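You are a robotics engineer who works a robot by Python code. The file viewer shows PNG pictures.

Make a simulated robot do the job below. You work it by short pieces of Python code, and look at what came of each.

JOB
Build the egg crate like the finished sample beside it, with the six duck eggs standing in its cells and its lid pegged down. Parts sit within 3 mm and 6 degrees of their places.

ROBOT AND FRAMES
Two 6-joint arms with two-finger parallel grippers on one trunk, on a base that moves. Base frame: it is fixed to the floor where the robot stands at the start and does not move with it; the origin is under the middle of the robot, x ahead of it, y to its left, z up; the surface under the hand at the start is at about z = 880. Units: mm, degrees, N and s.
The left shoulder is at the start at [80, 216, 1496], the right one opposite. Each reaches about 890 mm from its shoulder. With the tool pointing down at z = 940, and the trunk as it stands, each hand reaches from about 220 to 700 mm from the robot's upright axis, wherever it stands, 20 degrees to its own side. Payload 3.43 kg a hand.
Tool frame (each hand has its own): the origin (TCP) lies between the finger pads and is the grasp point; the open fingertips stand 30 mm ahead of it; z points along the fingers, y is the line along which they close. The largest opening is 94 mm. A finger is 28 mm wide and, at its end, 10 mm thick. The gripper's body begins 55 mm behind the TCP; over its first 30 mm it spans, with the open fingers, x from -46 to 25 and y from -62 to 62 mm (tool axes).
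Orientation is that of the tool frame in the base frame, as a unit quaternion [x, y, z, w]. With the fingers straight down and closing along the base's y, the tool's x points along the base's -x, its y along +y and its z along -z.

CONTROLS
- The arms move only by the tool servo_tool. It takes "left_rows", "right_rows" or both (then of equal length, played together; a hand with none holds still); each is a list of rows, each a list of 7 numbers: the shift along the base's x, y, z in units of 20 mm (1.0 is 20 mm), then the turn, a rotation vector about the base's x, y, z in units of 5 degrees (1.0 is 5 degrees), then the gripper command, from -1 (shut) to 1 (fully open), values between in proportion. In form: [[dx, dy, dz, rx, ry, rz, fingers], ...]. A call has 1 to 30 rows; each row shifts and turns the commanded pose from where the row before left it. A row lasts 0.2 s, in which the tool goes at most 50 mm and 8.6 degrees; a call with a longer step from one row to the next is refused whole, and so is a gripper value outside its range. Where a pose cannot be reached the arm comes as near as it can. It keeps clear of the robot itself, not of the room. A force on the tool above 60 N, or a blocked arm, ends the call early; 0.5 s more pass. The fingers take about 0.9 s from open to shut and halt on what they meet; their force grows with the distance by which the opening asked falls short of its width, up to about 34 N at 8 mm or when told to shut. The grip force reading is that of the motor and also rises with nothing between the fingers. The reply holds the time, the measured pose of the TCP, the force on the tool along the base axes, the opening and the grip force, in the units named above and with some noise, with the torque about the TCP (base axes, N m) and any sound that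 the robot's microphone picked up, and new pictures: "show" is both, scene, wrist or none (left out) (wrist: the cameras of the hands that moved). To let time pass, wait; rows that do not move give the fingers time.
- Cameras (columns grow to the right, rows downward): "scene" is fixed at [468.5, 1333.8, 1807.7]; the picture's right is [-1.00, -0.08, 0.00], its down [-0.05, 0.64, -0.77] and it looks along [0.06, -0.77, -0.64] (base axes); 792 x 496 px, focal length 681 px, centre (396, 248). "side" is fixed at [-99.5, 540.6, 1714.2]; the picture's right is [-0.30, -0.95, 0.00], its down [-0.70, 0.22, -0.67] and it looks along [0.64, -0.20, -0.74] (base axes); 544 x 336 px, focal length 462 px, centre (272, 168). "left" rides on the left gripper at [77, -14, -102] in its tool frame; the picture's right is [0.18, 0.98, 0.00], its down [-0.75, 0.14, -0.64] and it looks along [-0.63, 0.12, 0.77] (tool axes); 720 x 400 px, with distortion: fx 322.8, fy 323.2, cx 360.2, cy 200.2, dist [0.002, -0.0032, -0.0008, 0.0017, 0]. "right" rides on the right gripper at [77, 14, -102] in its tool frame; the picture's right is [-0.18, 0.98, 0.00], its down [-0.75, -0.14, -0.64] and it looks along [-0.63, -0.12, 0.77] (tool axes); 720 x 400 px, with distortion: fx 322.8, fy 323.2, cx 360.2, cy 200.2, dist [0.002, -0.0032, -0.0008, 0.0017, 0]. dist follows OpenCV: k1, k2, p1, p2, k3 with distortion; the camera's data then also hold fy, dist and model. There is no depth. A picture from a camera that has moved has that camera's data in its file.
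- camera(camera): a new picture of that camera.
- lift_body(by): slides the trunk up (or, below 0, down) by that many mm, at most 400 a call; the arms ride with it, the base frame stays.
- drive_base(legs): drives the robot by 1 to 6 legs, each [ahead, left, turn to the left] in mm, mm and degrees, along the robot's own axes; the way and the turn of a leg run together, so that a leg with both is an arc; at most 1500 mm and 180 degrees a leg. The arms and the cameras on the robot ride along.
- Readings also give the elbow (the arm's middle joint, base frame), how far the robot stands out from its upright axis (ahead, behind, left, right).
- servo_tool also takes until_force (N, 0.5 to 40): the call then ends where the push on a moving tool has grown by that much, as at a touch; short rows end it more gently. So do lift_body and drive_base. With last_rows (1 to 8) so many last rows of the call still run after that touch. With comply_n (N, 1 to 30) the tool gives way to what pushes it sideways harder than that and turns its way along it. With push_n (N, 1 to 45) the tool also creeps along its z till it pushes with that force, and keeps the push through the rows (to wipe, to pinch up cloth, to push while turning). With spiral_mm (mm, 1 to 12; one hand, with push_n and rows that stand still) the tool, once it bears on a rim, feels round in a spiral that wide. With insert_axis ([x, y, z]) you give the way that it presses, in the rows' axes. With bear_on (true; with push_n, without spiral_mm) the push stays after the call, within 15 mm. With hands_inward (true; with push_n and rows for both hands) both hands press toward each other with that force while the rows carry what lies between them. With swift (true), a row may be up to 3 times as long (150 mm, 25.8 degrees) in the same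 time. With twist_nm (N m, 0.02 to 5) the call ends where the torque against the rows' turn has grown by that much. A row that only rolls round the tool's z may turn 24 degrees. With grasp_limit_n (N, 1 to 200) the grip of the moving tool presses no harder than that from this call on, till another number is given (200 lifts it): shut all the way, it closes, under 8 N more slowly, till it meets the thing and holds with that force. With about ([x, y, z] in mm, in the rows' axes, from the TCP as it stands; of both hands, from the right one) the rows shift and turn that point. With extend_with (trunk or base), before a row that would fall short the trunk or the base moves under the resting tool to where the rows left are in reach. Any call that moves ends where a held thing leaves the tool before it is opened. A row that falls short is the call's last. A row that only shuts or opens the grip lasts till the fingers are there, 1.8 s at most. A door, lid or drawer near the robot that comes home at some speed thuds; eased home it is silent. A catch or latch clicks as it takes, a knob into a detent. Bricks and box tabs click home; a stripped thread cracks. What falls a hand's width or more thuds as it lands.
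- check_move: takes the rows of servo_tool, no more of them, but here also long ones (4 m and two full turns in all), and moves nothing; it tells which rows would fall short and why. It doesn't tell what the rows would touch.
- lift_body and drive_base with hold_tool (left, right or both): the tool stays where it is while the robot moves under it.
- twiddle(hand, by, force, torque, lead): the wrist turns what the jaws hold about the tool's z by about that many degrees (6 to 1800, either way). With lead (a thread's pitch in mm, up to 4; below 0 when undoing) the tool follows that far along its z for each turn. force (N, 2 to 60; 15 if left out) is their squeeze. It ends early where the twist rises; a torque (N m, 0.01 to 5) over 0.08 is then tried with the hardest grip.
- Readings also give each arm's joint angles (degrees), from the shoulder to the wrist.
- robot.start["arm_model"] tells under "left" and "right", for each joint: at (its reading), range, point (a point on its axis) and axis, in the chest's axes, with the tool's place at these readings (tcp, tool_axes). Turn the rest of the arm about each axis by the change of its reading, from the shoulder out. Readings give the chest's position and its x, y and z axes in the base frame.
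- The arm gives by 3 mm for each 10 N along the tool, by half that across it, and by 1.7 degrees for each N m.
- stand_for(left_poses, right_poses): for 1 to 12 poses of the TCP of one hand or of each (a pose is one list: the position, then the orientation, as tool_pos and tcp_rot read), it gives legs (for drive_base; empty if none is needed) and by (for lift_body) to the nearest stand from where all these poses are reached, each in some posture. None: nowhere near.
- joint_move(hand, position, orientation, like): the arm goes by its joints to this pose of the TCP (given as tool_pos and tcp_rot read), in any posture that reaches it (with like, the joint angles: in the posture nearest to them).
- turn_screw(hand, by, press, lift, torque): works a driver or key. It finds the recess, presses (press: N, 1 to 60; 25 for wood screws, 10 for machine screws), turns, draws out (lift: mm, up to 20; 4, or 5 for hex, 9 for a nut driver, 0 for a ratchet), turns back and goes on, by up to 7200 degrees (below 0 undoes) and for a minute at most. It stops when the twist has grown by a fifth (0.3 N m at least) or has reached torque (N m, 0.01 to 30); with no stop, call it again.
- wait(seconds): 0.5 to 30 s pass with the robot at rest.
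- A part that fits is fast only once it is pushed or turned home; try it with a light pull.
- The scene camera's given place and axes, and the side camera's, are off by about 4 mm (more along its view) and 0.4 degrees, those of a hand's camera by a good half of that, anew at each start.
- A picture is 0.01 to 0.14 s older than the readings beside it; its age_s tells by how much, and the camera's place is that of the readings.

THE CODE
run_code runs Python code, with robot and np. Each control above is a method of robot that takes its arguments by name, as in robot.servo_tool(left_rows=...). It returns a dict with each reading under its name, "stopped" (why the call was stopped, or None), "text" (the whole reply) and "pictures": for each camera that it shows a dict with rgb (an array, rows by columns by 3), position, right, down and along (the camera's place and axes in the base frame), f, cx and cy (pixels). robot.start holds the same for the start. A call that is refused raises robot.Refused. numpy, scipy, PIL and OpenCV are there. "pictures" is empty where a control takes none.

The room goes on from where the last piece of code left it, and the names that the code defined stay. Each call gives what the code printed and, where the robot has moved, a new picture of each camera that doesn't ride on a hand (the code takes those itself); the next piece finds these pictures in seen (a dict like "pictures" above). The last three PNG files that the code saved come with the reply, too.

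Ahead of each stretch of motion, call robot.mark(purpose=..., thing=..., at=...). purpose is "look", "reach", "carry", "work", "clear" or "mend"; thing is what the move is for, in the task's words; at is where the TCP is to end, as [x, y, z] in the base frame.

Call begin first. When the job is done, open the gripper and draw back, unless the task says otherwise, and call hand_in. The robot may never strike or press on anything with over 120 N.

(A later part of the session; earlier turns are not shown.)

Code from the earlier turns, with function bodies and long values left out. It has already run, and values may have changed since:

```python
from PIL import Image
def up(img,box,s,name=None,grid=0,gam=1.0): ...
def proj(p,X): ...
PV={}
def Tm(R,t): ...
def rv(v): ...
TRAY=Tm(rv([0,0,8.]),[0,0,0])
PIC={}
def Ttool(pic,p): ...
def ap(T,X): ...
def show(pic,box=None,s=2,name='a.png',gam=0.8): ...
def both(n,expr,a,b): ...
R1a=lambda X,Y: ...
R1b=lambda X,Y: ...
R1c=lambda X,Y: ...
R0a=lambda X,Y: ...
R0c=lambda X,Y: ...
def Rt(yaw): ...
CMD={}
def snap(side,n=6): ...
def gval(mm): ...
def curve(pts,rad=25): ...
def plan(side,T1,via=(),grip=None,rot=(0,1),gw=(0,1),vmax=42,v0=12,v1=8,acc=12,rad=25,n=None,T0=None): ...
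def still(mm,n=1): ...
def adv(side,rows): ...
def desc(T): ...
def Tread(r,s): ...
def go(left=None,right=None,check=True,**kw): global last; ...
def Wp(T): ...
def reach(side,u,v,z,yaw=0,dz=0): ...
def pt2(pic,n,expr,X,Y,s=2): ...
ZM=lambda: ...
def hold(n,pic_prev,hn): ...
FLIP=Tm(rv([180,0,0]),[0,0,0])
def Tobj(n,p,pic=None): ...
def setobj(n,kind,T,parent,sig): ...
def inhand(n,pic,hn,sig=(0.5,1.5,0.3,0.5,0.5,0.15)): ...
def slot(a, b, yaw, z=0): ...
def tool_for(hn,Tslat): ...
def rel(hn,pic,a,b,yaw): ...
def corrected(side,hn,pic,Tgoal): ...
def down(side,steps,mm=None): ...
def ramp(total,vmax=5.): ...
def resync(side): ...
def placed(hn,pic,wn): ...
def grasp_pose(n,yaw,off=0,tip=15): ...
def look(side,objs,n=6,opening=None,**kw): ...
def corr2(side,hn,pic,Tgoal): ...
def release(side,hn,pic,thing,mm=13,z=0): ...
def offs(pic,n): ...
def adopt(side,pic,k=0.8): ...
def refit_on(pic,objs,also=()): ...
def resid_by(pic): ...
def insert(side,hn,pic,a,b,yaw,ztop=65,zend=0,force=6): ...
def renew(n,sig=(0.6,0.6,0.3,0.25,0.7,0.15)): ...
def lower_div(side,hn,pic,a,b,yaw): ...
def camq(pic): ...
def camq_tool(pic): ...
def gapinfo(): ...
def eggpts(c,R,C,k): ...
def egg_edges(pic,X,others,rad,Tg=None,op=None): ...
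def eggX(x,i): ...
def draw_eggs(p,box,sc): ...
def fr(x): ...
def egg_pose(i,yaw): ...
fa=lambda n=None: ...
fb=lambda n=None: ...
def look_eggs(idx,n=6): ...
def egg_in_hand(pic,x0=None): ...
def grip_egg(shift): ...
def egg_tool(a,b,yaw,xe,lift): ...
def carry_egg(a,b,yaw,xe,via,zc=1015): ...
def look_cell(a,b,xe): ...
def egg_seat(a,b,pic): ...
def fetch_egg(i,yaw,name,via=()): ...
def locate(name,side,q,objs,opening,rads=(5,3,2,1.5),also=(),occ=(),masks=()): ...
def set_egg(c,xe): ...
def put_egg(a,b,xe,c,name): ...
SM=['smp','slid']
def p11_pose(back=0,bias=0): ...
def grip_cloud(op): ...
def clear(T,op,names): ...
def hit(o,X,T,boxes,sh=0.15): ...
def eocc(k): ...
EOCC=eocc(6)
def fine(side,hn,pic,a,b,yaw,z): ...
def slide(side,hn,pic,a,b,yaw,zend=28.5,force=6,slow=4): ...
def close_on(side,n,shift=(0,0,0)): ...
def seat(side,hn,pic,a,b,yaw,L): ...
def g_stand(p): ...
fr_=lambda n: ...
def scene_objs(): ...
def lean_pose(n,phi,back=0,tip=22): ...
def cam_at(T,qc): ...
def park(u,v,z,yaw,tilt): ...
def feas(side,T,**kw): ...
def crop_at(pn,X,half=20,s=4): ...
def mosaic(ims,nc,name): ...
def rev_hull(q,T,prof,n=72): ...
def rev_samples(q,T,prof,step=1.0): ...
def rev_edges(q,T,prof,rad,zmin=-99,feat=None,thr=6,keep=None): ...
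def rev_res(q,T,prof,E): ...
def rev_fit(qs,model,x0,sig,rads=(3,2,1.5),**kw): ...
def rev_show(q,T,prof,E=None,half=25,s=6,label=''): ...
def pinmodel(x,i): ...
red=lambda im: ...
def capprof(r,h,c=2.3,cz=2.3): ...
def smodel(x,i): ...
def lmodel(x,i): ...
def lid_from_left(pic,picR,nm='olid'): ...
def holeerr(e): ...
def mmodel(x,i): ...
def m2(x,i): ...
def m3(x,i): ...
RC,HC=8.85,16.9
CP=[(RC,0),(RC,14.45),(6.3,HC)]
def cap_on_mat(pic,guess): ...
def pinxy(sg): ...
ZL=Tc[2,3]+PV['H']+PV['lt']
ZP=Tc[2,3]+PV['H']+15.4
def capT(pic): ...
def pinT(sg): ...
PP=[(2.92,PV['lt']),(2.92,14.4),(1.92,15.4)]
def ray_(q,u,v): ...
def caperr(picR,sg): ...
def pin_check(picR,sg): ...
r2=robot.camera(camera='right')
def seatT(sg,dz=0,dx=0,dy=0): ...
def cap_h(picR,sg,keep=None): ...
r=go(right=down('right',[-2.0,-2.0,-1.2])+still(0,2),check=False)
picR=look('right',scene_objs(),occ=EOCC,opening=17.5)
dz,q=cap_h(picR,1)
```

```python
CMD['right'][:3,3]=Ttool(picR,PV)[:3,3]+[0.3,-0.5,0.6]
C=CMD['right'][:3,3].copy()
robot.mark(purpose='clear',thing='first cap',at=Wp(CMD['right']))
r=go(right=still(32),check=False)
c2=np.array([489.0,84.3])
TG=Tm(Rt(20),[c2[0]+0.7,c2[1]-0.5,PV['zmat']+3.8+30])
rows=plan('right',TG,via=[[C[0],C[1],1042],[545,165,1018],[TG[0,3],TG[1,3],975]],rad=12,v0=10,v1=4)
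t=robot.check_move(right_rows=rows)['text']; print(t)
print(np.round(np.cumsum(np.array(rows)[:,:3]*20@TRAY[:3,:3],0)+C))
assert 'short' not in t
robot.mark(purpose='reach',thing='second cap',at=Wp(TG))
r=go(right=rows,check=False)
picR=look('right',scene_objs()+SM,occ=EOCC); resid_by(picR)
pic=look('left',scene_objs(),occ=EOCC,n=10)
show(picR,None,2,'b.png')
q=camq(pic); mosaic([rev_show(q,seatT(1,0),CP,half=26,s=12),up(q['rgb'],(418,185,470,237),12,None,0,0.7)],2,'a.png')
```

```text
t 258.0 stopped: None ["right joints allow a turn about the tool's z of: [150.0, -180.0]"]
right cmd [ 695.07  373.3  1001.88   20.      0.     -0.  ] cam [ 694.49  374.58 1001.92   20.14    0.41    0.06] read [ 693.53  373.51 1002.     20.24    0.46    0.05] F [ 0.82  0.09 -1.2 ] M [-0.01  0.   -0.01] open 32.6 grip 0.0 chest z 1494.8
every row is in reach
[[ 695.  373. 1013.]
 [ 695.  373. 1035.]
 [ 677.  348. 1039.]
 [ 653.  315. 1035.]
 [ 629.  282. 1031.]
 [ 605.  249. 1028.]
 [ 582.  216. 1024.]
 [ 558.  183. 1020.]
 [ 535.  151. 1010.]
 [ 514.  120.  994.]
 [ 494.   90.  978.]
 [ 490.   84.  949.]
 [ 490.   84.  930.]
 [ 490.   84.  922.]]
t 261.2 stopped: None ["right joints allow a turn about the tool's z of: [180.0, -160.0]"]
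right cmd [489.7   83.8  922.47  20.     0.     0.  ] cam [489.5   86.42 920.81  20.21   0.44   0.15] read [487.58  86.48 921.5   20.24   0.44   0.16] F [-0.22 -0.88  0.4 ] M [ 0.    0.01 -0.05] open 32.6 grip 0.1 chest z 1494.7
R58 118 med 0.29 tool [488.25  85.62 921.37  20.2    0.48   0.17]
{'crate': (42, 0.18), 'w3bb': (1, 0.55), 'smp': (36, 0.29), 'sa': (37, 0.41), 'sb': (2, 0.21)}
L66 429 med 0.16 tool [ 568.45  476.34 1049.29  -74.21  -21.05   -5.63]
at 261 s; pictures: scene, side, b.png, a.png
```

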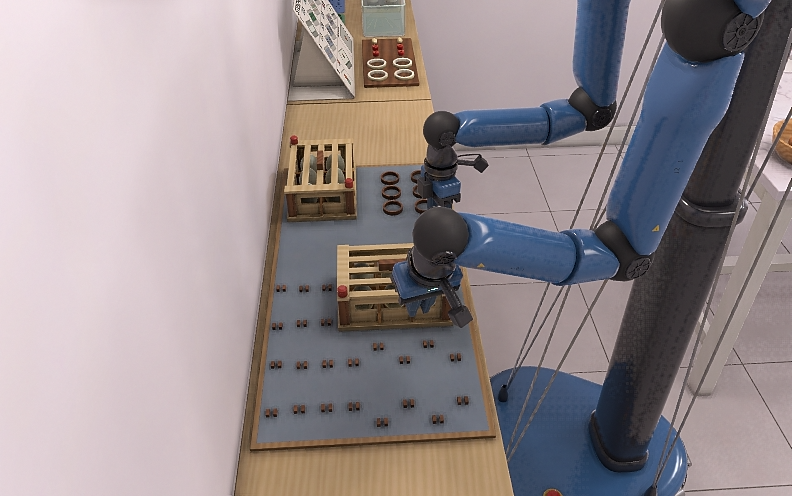

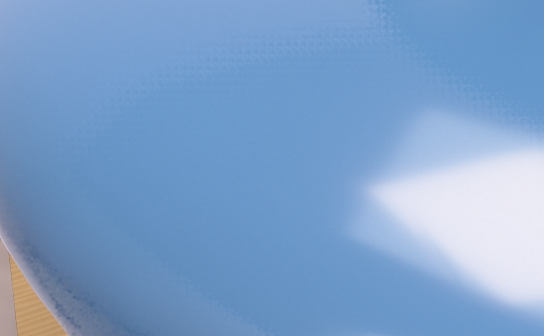

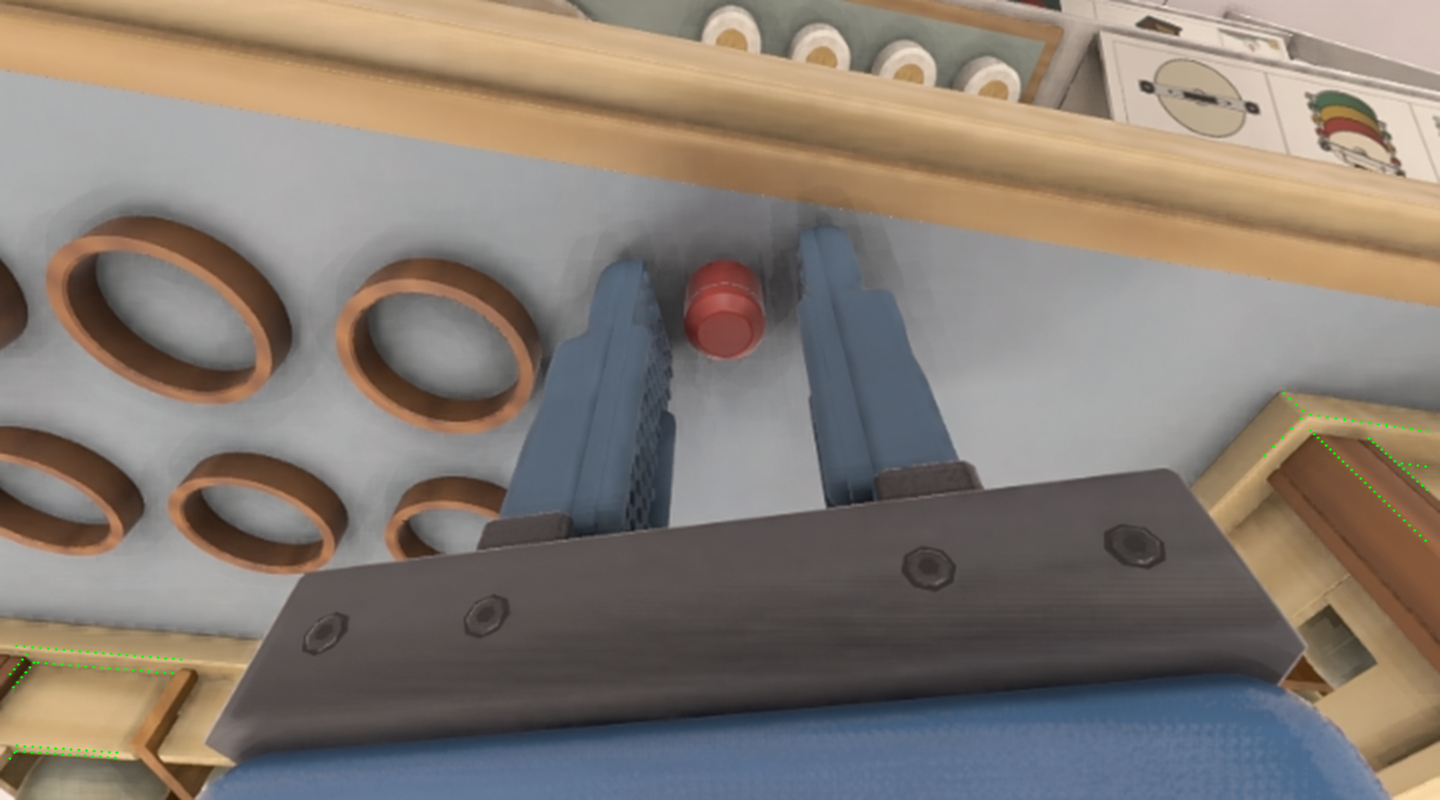

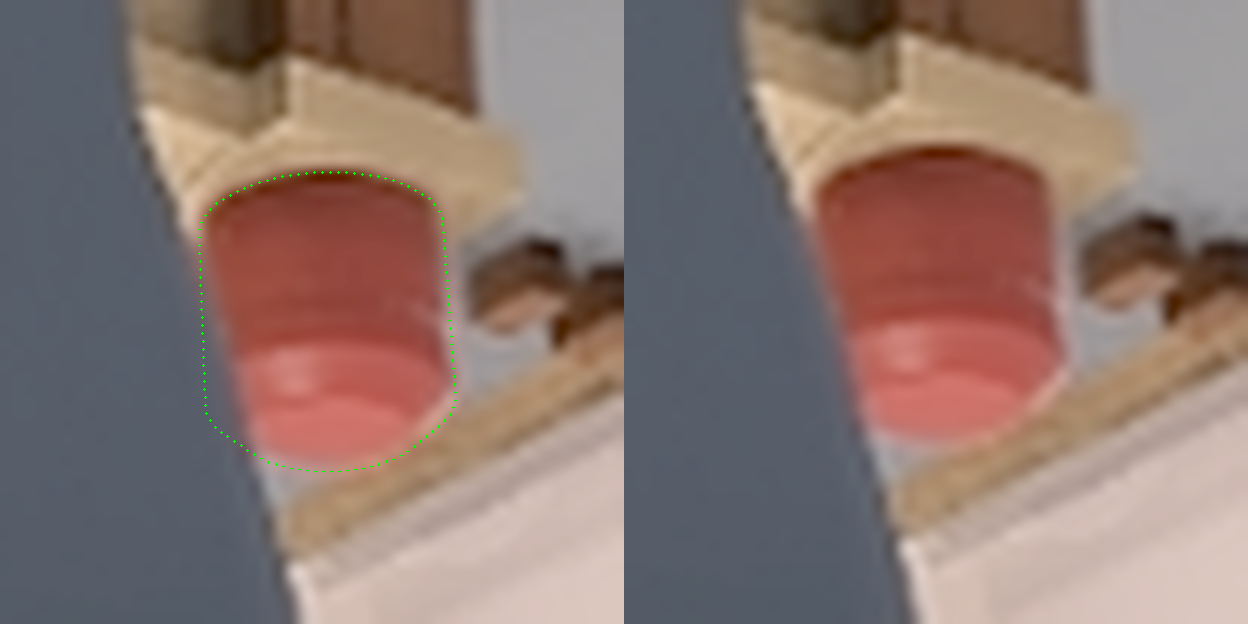

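```python
CPm=[(RC,0.6),(RC,14.45+0.6),(6.3,HC+0.6)]
x2=cap_on_mat(picR,[489,84.2]); Tt=Ttool(picR,PV)
mid=ap(Tt,np.array([[0,0,25.]]))[0]; d=np.r_[x2-mid[:2],PV['zmat']+4.3+30-Tt[2,3]]; print(d)
T=Tm(CMD['right'][:3,:3],CMD['right'][:3,3]+d)
robot.mark(purpose='reach',thing='second cap',at=Wp(T))
r=go(right=plan('right',T,n=1)+still(0),check=False)
picR=look('right',scene_objs()+SM,occ=EOCC,opening=17.5); resid_by(picR)
Tt=Ttool(picR,PV); print(np.linalg.inv(Tt@FLIP)@mmodel(x2,0)[0])
ims=[up(PIC[p]['q']['rgb'],(335,115,395,185),10,None,10,0.7) for p in('R51',picR)]
Image.fromarray(np.hstack(ims)).save('a.png')
for p in('R51',picR):
    im=PIC[p]['q']['rgb'].astype(float); f=red(im)[120:186,362:368].mean(1)
    print(p,np.round(f[4:15]),np.round(f[50:64]))
```

```text
x [488.45  83.84] sd [0.06 0.04] [(139, 0.52)]
x [488.49  83.79] sd [0.05 0.03] [(120, 0.31)]
[ 0.31 -2.04  1.6 ]
t 262.1 stopped: None ["right joints allow a turn about the tool's z of: [180.0, -160.0]"]
right cmd [490.01  81.76 924.07  20.     0.     0.  ] cam [488.01  84.46 922.37  20.14   0.41   0.17] read [488.62  83.11 924.4   20.24   0.33   0.15] F [ 0.61 -0.69 -0.1 ] M [ 0.02 -0.    0.  ] open 16.6 grip 34.5 chest z 1494.7
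R59 131 med 0.23 tool [491.1   82.81 923.59  19.98   0.59   0.25]
{'crate': (50, 0.21), 'w3bb': (1, 1.42), 'smp': (41, 0.21), 'sa': (30, 0.34), 'sb': (9, 0.14)}
[[ -0.94  -0.34   0.     2.09]
 [  0.34  -0.94  -0.01  -1.42]
 [  0.    -0.01   1.   -34.94]
 [  0.     0.     0.     1.  ]]
R51 [-49. -48. -40. -17.  25.  56.  61.  62.  60.  59.  58.] [ 29.  29.  29.  30.  31.   8. -23. -35. -45. -51. -54. -54. -54. -55.]
R59 [-46. -46. -42. -28.   1.  39.  60.  68.  67.  68.  66.] [ 33.  32.  33.  32.  32.  31.  20. -14. -36. -47. -52. -53. -53. -53.]
at 262 s; pictures: scene, side, a.png
```

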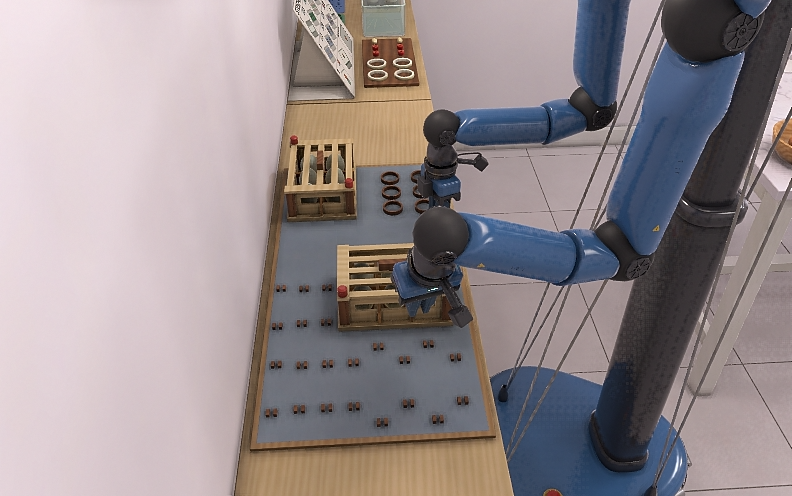

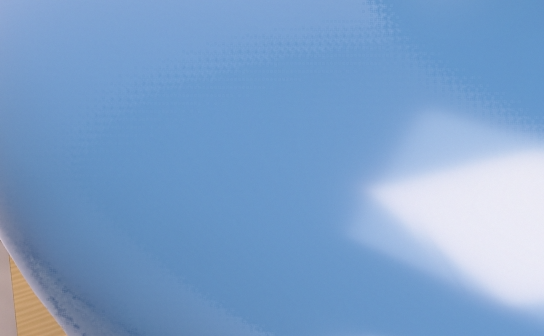

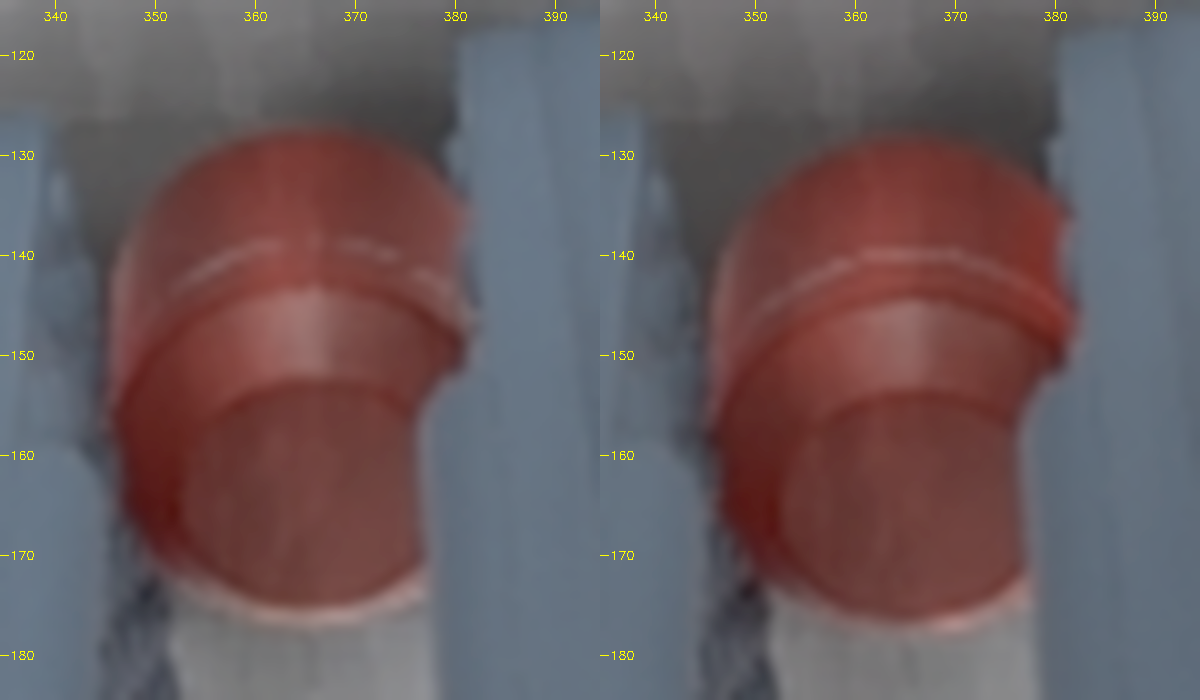

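```python
CIN=np.array([-0.35,0.35,-33.9])
R=CMD['right'][:3,:3]; off=(rv([0.45,0.15,0])@R@FLIP[:3,:3])@CIN
t=np.r_[pinxy(-1)[:2],ZP+5.0]-off+[0.8,-0.8,0]; T=Tm(R,t); C=CMD['right'][:3,3]
rows=plan('right',T,via=[[C[0],C[1],975],[498,165,1023],[t[0]-1,t[1]-8,1024]],rad=25,v0=10,v1=4)
tx=robot.check_move(right_rows=rows)['text']; print(tx)
print(np.round(np.cumsum(np.array(rows)[:,:3]*20@TRAY[:3,:3],0)+C))
assert 'short' not in tx
robot.mark(purpose='carry',thing='second cap',at=Wp(T))
r=go(right=rows,check=False)
picR=look('right',scene_objs(),occ=EOCC,opening=17.5); resid_by(picR)
pic=look('left',scene_objs(),occ=EOCC); resid_by(pic)
print('cap - pin',caperr(picR,-1))
show(picR,None,2,'b.png')
mosaic([rev_show(camq(p),T_,pr,half=h,s=s) for p,h,s in((picR,48,5),(pic,24,10)) for T_,pr in((capT(picR),CP),(pinT(-1),PP))],2,'a.png')
```

```text
every row is in reach
[[ 490.   82.  934.]
 [ 490.   82.  954.]
 [ 491.   94.  981.]
 [ 494.  126. 1001.]
 [ 498.  160. 1018.]
 [ 501.  196. 1023.]
 [ 504.  223. 1024.]
 [ 505.  239. 1022.]
 [ 506.  246. 1020.]]
t 264.3 stopped: None ["right joints allow a turn about the tool's z of: [150.0, -180.0]"]
right cmd [ 506.01  246.1  1019.77   20.      0.      0.  ] cam [ 506.49  247.44 1020.3    20.22    0.43    0.08] read [ 506.52  247.11 1019.8    20.24    0.33    0.15] F [-0.38  0.15  0.1 ] M [0.   0.02 0.02] open 16.6 grip 33.9 chest z 1494.7
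R60 501 med 0.29 tool [ 506.4   245.84 1019.77   20.1     0.52    0.24]
{'crate': (145, 0.29), 'w4bb': (1, 1.33), 'w3bb': (106, 0.42), 'w6bbb': (22, 0.14), 'w7b': (6, 0.34), 'w11': (10, 0.69), 'w12': (12, 0.39), 'wlid': (146, 0.25), 'st0': (28, 0.31), 'st1': (25, 0.21)}
L67 426 med 0.15 tool [ 568.54  476.54 1049.23  -74.23  -21.07   -5.6 ]
{'crate': (136, 0.15), 'w4bb': (49, 0.27), 'w2b': (4, 0.36), 'w7b': (15, 0.31), 'w5': (2, 0.23), 'w12': (22, 0.36), 'wlid': (169, 0.11), 'st4': (29, 0.44)}
cap - pin [ 1.14 -1.02  5.  ]
at 264 s; pictures: scene, side, b.png, a.png
```

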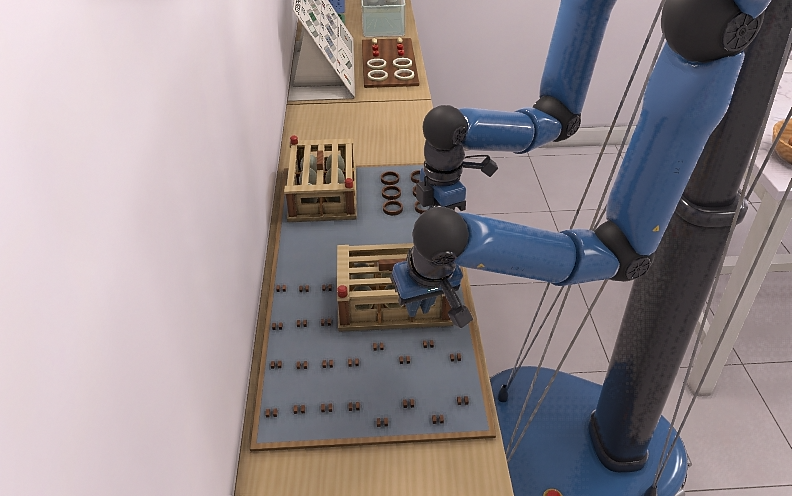

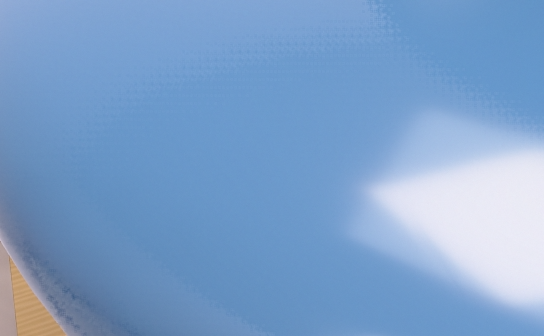

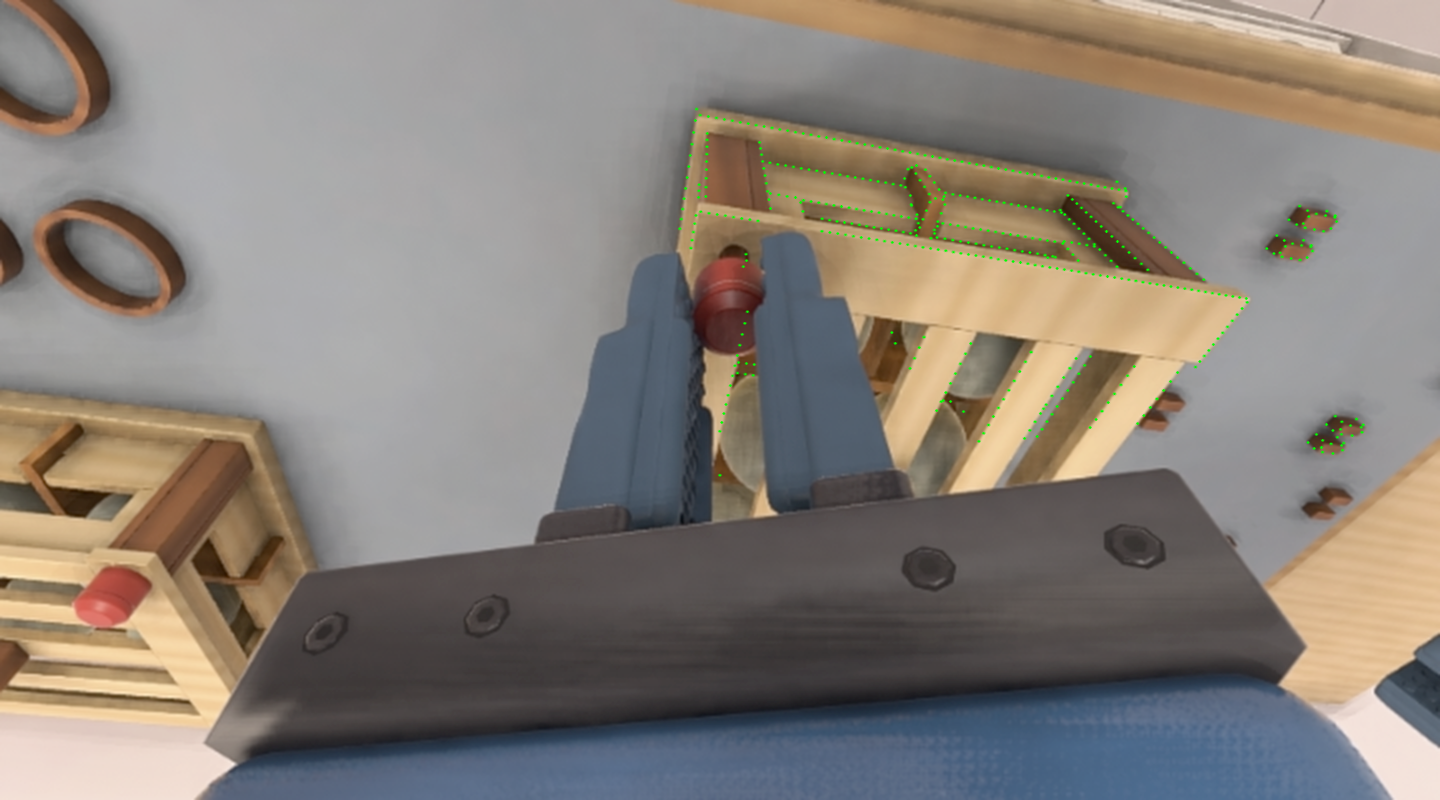

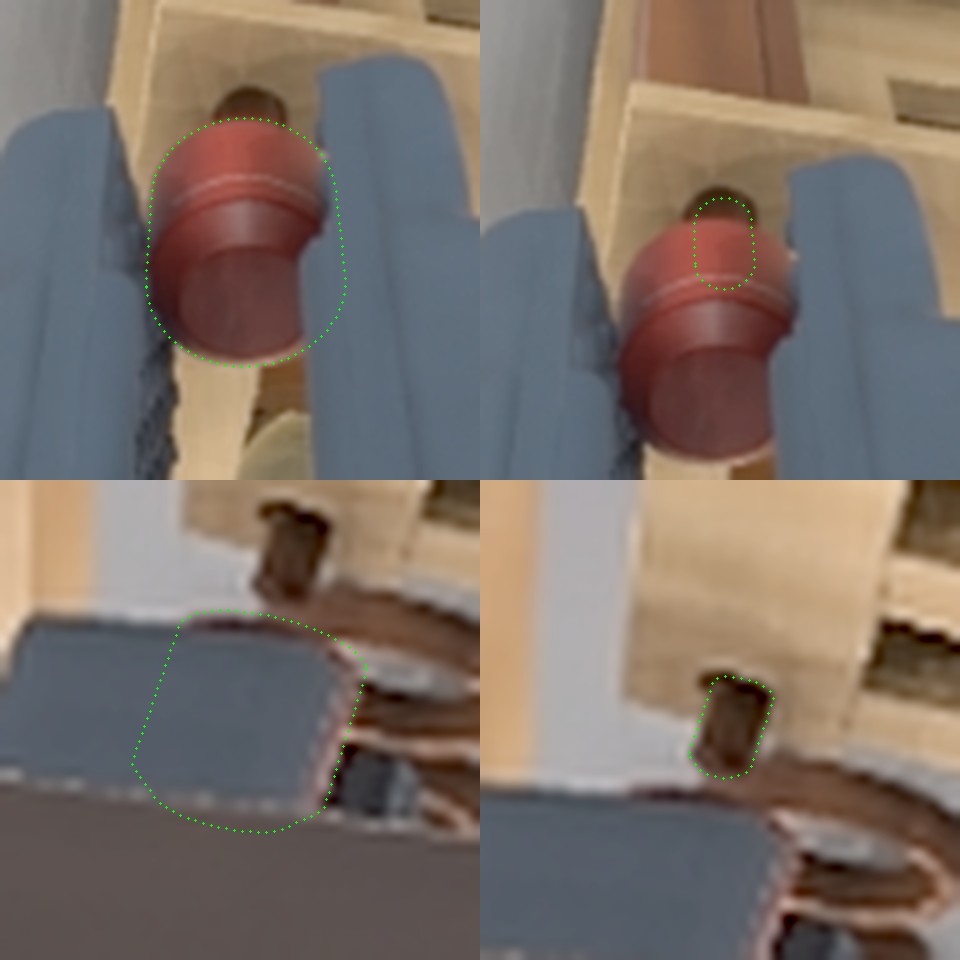

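```python
CIN=np.array([-0.15,0.35,-33.6])
e=caperr(picR,-1); print(e)
T=Tm(CMD['right'][:3,:3],CMD['right'][:3,3]-e*[0.85,0.85,1]+[0,0,2.2])
robot.mark(purpose='carry',thing='second cap',at=Wp(Tm(T[:3,:3],T[:3,3]-[0,0,8])))
go(right=plan('right',T,n=2),check=False)
picR=look('right',scene_objs(),occ=EOCC,opening=17.5); e=caperr(picR,-1); print(e)
if np.hypot(e[0],e[1])<0.7:
    C=CMD['right']; T=Tm(C[:3,:3],C[:3,3]+[-0.7*e[0]-0.1,-0.7*e[1],-0.8])
    rows=plan('right',T,n=1)+down('right',[1.0,1.0,1.2]+ramp(e[2]+5.8-4.0,1.5))
    r=go(right=rows,until_force=8)
    picR=look('right',scene_objs(),occ=EOCC,opening=17.5); print(caperr(picR,-1),'seat at',ZL-ZP)
pic=look('left',scene_objs(),occ=EOCC)
mosaic([rev_show(camq(p),T_,pr,half=h,s=s) for p,h,s in((picR,48,5),(pic,24,10)) for T_,pr in((capT(picR),CP),)],2,'a.png')
```

```text
[ 0.95 -1.09  5.3 ]
t 264.8 stopped: None ["right joints allow a turn about the tool's z of: [150.0, -180.0]"]
right cmd [ 505.21  247.02 1016.67   20.      0.      0.  ] cam [ 503.87  248.91 1016.58   20.11    0.41    0.16] read [ 506.17  247.46 1017.1    20.24    0.33    0.15] F [-0.27  0.24 -0.8 ] M [0.02 0.02 0.02] open 16.6 grip 33.6 chest z 1494.7
R61 486 med 0.26 tool [ 505.64  247.07 1017.01   20.08    0.55    0.27]
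[0.17 0.17 2.54]
t 266.6 stopped: None ["right joints allow a turn about the tool's z of: [150.0, -180.0]"]
right cmd [ 504.98  246.91 1008.32   20.      0.      0.  ] cam [ 505.76  247.54 1009.38   20.19    0.41    0.16] read [ 504.14  247.44 1009.3    20.24    0.34    0.04] F [-0.04 -1.    6.2 ] M [-0.04  0.02 -0.01] open 16.6 grip 33.9 chest z 1494.8
R62 488 med 0.27 tool [ 505.13  246.53 1010.25   20.19    0.56    0.14]
[-0.26 -0.37 -4.22] seat at -8.997730199165403
L68 429 med 0.14 tool [ 568.1   476.17 1049.33  -74.17  -21.06   -5.65]
at 267 s; pictures: scene, side, a.png
```

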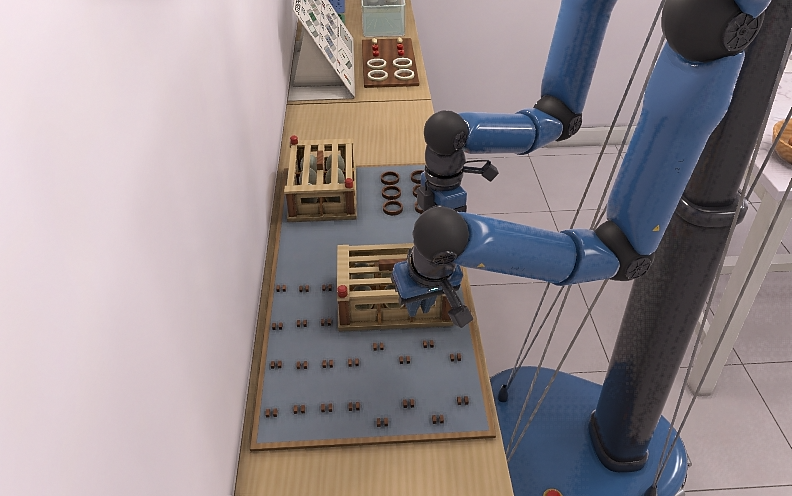

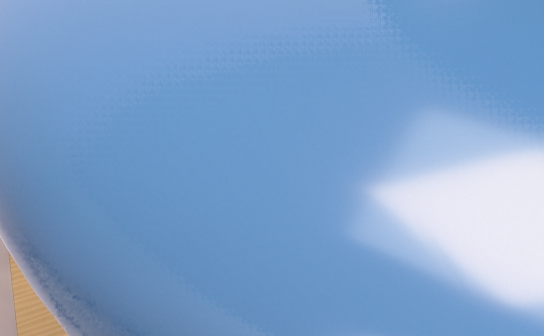

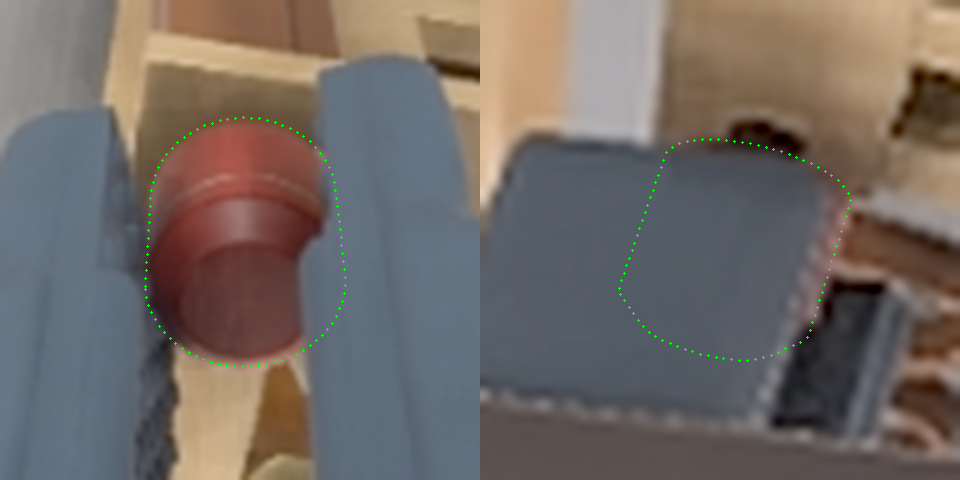

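```python
robot.mark(purpose='work',thing='second cap',at=Wp(Tm(CMD['right'][:3,:3],Ttool(picR,PV)[:3,3]-[0,0,4.8])))
r=go(right=still(0,4),check=False,push_n=30); print(r['right_mean force'],r['right_contact_force'])
picR=look('right',scene_objs(),occ=EOCC,opening=17.5); print(caperr(picR,-1),'seat at',ZL-ZP)
dz,q=cap_h(picR,-1)
pic=look('left',scene_objs(),occ=EOCC)
mosaic([rev_show(q,seatT(-1,0),CP,half=36,s=8),rev_show(camq(pic),seatT(-1,0),CP,half=24,s=12)],2,'a.png')
```

```text
t 267.9 stopped: None ["right joints allow a turn about the tool's z of: [150.0, -180.0]", 'heard: snap']
right cmd [ 504.98  246.91 1008.32   20.      0.      0.  ] cam [504.61 247.65 999.73  20.23   0.4   -0.32] read [ 505.77  247.52 1000.5    20.24    0.4    -0.53] F [ 1.02 -2.77 21.  ] M [-0.09 -0.05  0.03] open 16.6 grip 34.0 chest z 1495.6
[0.95, -1.99, 16.44] [1.4, -2.6, 21.0]
R63 476 med 0.27 tool [ 505.38  246.71 1000.61   20.25    0.55   -0.25]
[  0.21  -0.2  -13.86] seat at -8.997730199165403
x [-0.55] sd [0.11] [(32, 0.71)]
L69 429 med 0.13 tool [ 567.32  475.87 1049.63  -74.23  -21.06   -5.64]
at 268 s; pictures: scene, side, a.png
```

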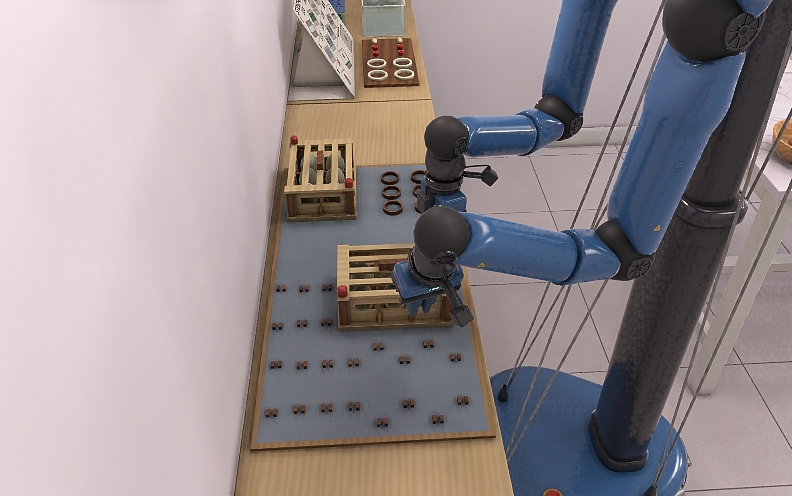

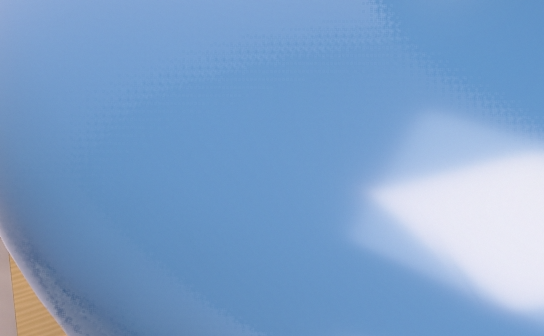

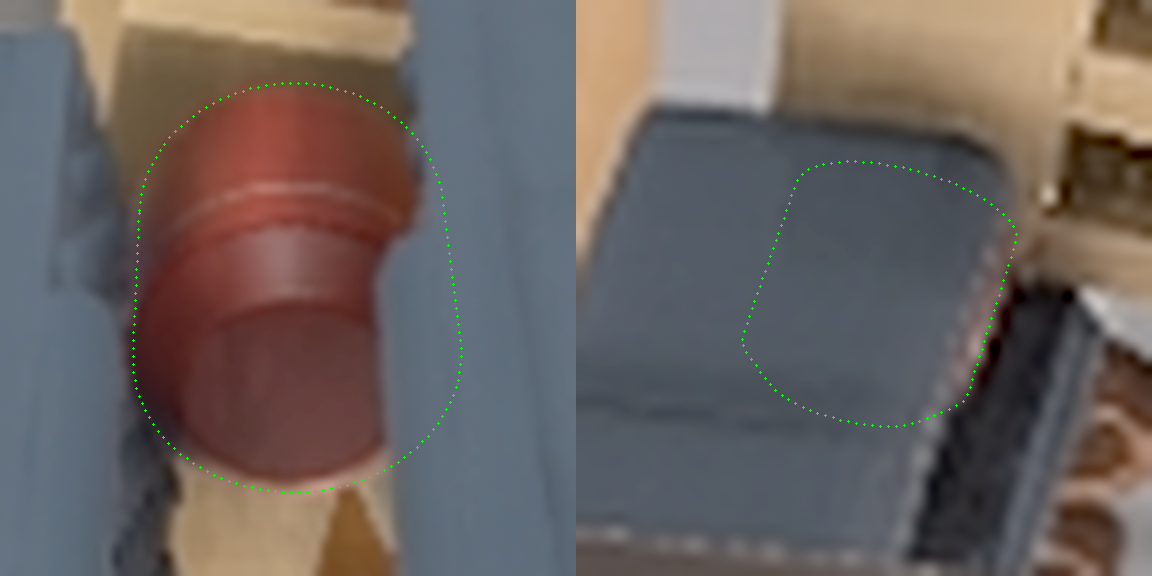

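```python
robot.mark(purpose='work',thing='second cap',at=Wp(Tm(CMD['right'][:3,:3],Ttool(picR,PV)[:3,3]+[0,0,1])))
r=go(right=down('right',[-3.0,-3.0,-2.0,-1.0])+still(0,2),check=False); F=r['right_mean force'][2]; print(F)
if F>-2:
    k=np.clip((21-F)/9,1.8,3.3); d=(F+3)/k; print(k,d)
    r=go(right=down('right',[-s for s in ramp(d,2.)])+still(0,2),check=False); print(r['right_mean force'])
picR=look('right',scene_objs(),occ=EOCC,opening=17.5)
dz,q=cap_h(picR,-1)
mosaic([rev_show(q,seatT(-1,0),CP,half=36,s=9)],1,'a.png')
```

```text
t 269.1 stopped: None ["right joints allow a turn about the tool's z of: [150.0, -180.0]"]
right cmd [ 504.98  246.91 1017.32   20.      0.      0.  ] cam [ 505.19  248.67 1001.79   20.13    0.28   -0.02] read [ 505.8   247.72 1000.6    20.24    0.34    0.04] F [ 2.13 -2.12 -1.5 ] M [-0.06 -0.1  -0.02] open 16.6 grip 34.1 chest z 1495.8
-1.47
2.4966666666666666 0.6128170894526035
t 269.8 stopped: None ["right joints allow a turn about the tool's z of: [150.0, -180.0]"]
right cmd [ 504.98  246.91 1017.94   20.      0.      0.  ] cam [ 505.08  248.75 1001.77   20.13    0.26   -0.  ] read [ 505.8   247.72 1000.6    20.24    0.34    0.04] F [ 1.96 -1.89 -1.  ] M [-0.05 -0.12  0.  ] open 16.6 grip 34.2 chest z 1495.8
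[2.18, -1.26, -0.95]
R64 474 med 0.30 tool [ 505.36  246.73 1000.83   20.14    0.37    0.1 ]
x [-0.35] sd [0.11] [(36, 0.59)]
at 270 s; pictures: scene, side, a.png
```

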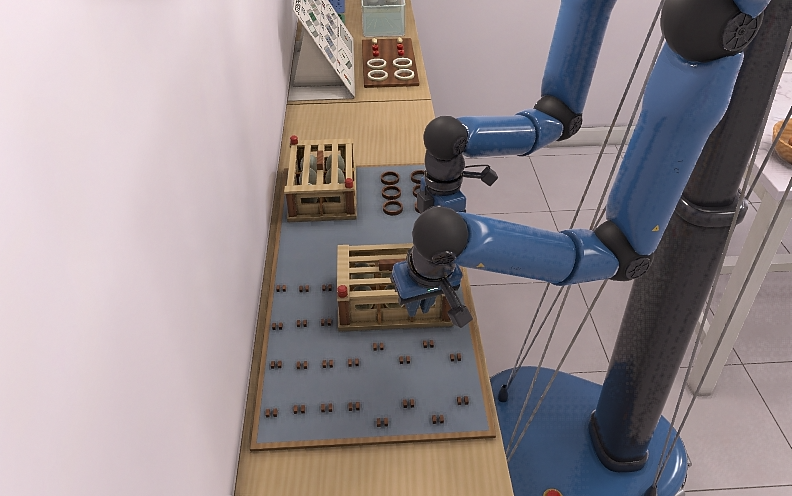

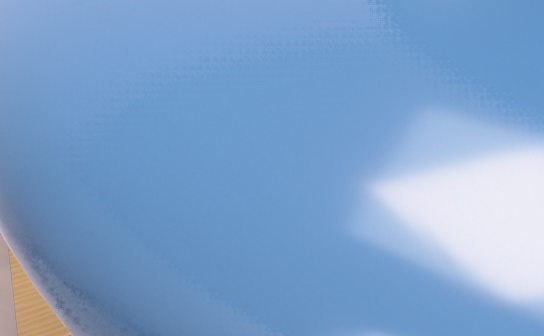

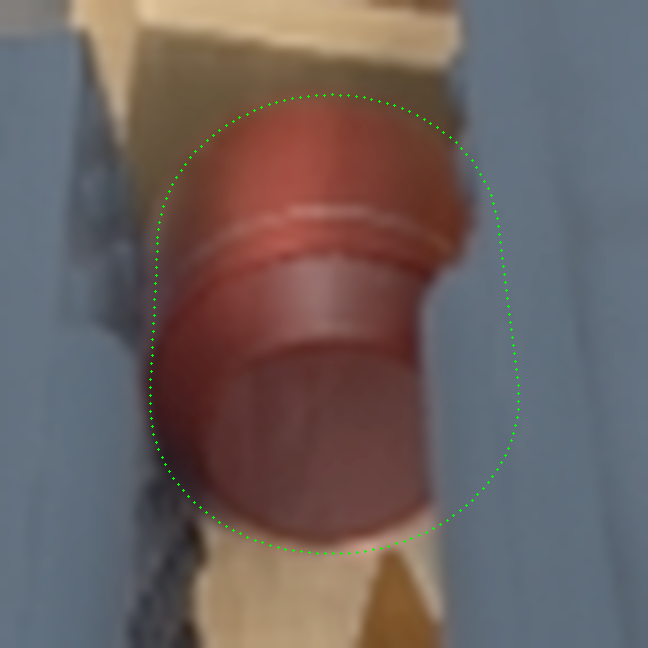

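```python
r=go(right=down('right',[-1.5])+still(0,2),check=False); print(r['right_mean force'])
picR=look('right',scene_objs(),occ=EOCC,opening=17.5)
dz,q=cap_h(picR,-1)
mosaic([rev_show(q,seatT(-1,0),CP,half=36,s=9)],1,'a.png')
```

```text
t 270.5 stopped: None ["right joints allow a turn about the tool's z of: [150.0, -180.0]"]
right cmd [ 504.98  246.91 1019.44   20.      0.      0.  ] cam [ 504.78  247.97 1000.85   20.15    0.44    0.19] read [ 504.62  247.98 1001.7    20.13    0.56    0.17] F [ 2.18  0.4  -6.  ] M [ 0.02 -0.01 -0.02] open 16.6 grip 34.4 chest z 1495.4
[1.45, 1.69, -5.58]
R65 459 med 0.28 tool [ 505.23  246.64 1001.01   20.29    0.45    0.14]
x [-0.4] sd [0.11] [(37, 0.59)]
at 271 s; pictures: scene, side, a.png
```

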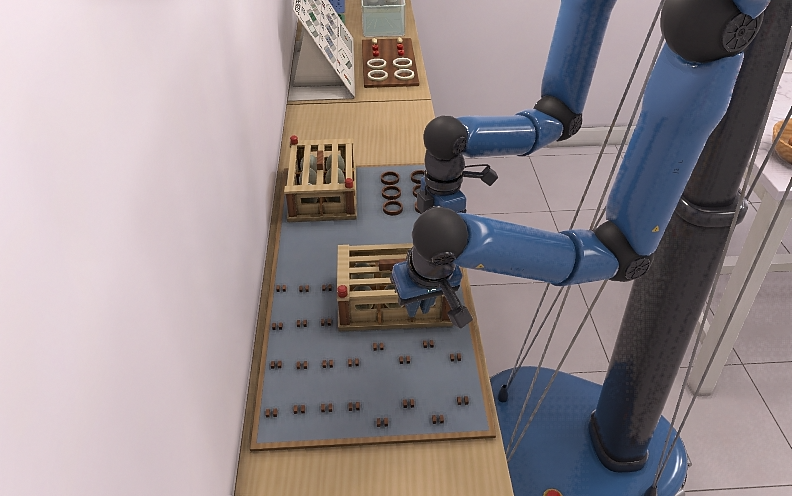

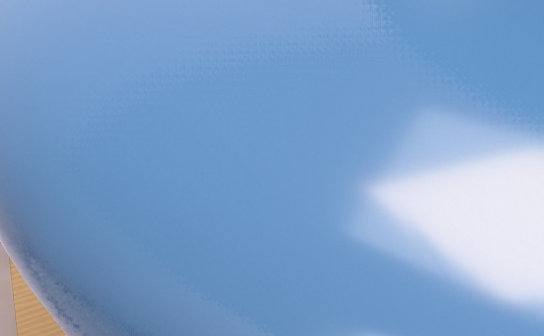

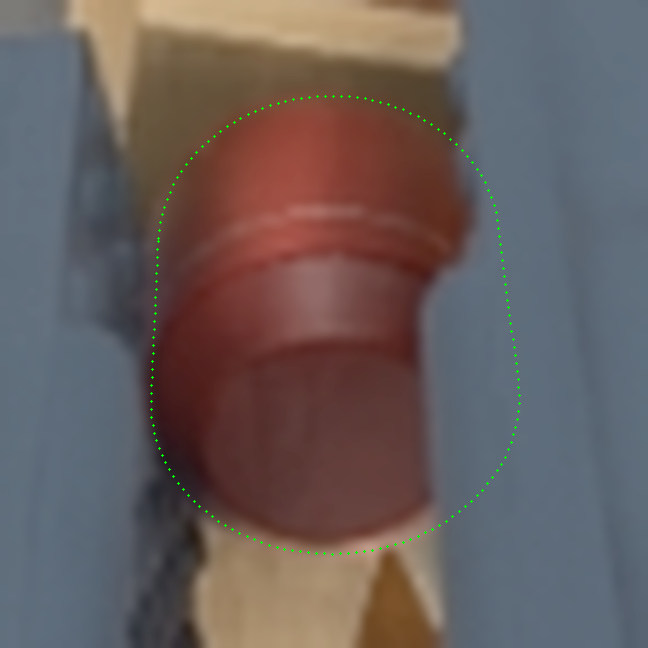

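```python
CMD['right'][:3,3]=Ttool(picR,PV)[:3,3]+[-0.2,0,2.0]
C=CMD['right'][:3,3].copy()
TE=Tm(rv([0,0,40])@rv([0,-18,0])@Rt(0),[505,135,1045])
qcR=camq_tool(picR); q=cam_at(TE,qcR); print(q['position'],proj(q,[[505,247,980],[694,374,980],[694,246,900],[505,374,900]]))
rowsR=plan('right',TE,via=[[C[0],C[1],1027],[503,215,1028]],rot=(0.25,1),grip=94,gw=(0.55,1),rad=8,v0=9)
t=robot.check_move(right_rows=rowsR)['text']; print(t)
print(np.round(np.cumsum(np.array(rowsR)[:,:3]*20@TRAY[:3,:3],0)+C),np.round(np.array(rowsR)[:,6],2))
```

```text
[ 416.94   76.51 1117.74] [[505.99 147.99]
 [449.34 269.52]
 [357.3  192.31]
 [568.9  124.53]]
every row is in reach
[[ 505.  247. 1012.]
 [ 505.  240. 1027.]
 [ 503.  213. 1029.]
 [ 504.  187. 1034.]
 [ 504.  161. 1039.]
 [ 505.  144. 1043.]
 [ 505.  135. 1045.]] [-1.   -1.   -1.   -0.76  0.11  0.71  1.  ]
at 271 s; pictures: scene, side
```

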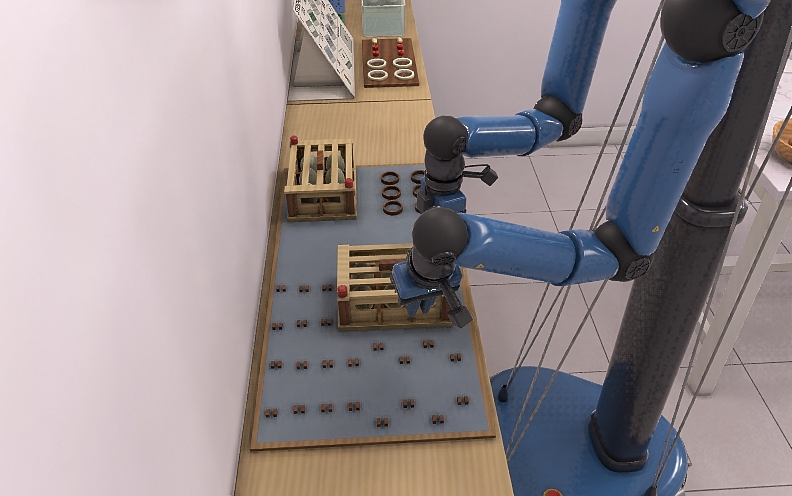

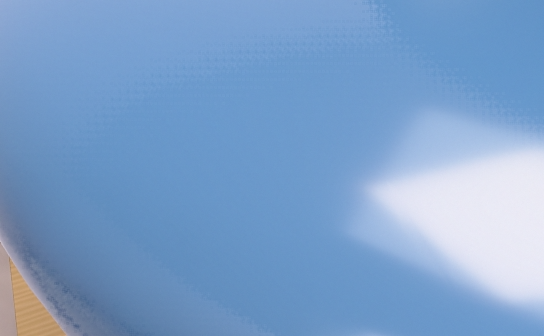

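```python
robot.mark(purpose='clear',thing='second cap',at=Wp(CMD['right']))
r=go(right=still(40),check=False)
TE=Tm(rv([0,0,52])@rv([0,-26,0])@Rt(0),[510,140,1060])
q=cam_at(TE,qcR); print(q['position'],proj(q,[[505,247,980],[694,374,980],[694,246,900],[505,374,900]]))
def away(TE):
    T1=Tm(CMD['right'][:3,:3],[C[0],C[1],1027])
    return plan('right',T1,n=2)+plan('right',TE,via=[[503,205,1030]],rot=(0.1,1),grip=94,gw=(0.4,1),rad=20,v0=14,T0=T1)
rowsR=away(TE); t=robot.check_move(right_rows=rowsR)['text']; print(t)
print(np.round(np.cumsum(np.array(rowsR)[:,:3]*20@TRAY[:3,:3],0)+C),np.round(np.array(rowsR)[:,6],2))
assert 'short' not in t
robot.mark(purpose='clear',thing='finished egg crate',at=Wp(TE))
r=go(right=rowsR,left=still(94,len(rowsR)),check=False)
picR=look('right',scene_objs()+SM,occ=EOCC,n=10); resid_by(picR)
pic=look('left',scene_objs(),occ=EOCC,n=10); resid_by(pic)
up(PIC[picR]['q']['rgb'],(0,0,720,300),2,'a.png',gam=0.8); up(PIC[pic]['q']['rgb'],(140,10,540,260),3,'b.png',gam=0.8); None
```

```text
t 272.5 stopped: None ["right joints allow a turn about the tool's z of: [150.0, -180.0]"]
right cmd [ 505.03  246.64 1003.01   20.      0.      0.  ] cam [504.17 247.98 999.58  20.12   0.45   0.02] read [ 505.61  247.84 1000.     20.13    0.46    0.05] F [-0.91  0.73  0.4 ] M [ 0.06 -0.01  0.  ] open 40.6 grip 0.0 chest z 1495.2
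[ 430.42   57.31 1117.41] [[472.2  121.55]
 [393.67 231.09]
 [312.89 148.95]
 [517.45 106.29]]
every row is in reach
[[ 505.  247. 1016.]
 [ 505.  247. 1027.]
 [ 504.  234. 1028.]
 [ 504.  216. 1030.]
 [ 504.  198. 1034.]
 [ 506.  181. 1041.]
 [ 507.  164. 1049.]
 [ 509.  148. 1056.]
 [ 510.  140. 1060.]] [-0.15 -0.15 -0.15 -0.15 -0.08  0.23  0.54  0.84  1.  ]
t 274.8 stopped: None ["left joints allow a turn about the tool's z of: [90.0, -250.0]", "right joints allow a turn about the tool's z of: [210.0, -130.0]"]
left cmd [ 565.    478.   1050.    -74.    -21.15   -6.06] cam [ 568.25  478.   1048.22  -74.13  -20.98   -5.57] read [ 568.18  478.89 1049.5   -73.94  -21.11   -5.49] F [-0.45 -0.34 -0.1 ] M [-0.01  0.01  0.  ] open 93.8 grip 0.0 chest z 1495.2
right cmd [ 510.    140.   1060.     52.     20.49  -16.01] cam [ 510.83  142.24 1060.72   52.36   20.48  -15.88] read [ 510.61  141.82 1062.2    52.47   20.67  -15.76] F [0.1  0.69 0.3 ] M [-0.   -0.01 -0.04] open 93.9 grip 0.0 chest z 1495.2
R66 1071 med 0.22 tool [ 511.16  141.33 1062.42   52.28   20.71  -15.85]
{'crate': (182, 0.15), 'w9b': (98, 0.51), 'w3bb': (13, 0.56), 'w10bb': (1, 0.24), 'w6bbb': (4, 0.7), 'w2b': (18, 0.36), 'w7b': (19, 0.19), 'w5': (45, 0.07), 'w1': (5, 0.52), 'wlid': (370, 0.2), 'st0': (1, 0.55), 'st2': (10, 0.48), 'smp': (91, 0.15), 'slid': (143, 0.28), 'sa': (35, 0.89), 'sb': (18, 0.14), 'sg': (18, 0.2)}
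L70 735 med 0.11 tool [ 568.52  476.11 1049.39  -73.99  -21.08   -5.59]
{'crate': (131, 0.15), 'w4bb': (90, 0.17), 'w10bb': (1, 0.4), 'w2b': (25, 0.15), 'w7b': (21, 0.33), 'w12': (63, 0.28), 'w1': (5, 0.19), 'wlid': (369, 0.06), 'st4': (30, 0.5)}
at 275 s; pictures: scene, side, a.png, b.png
```

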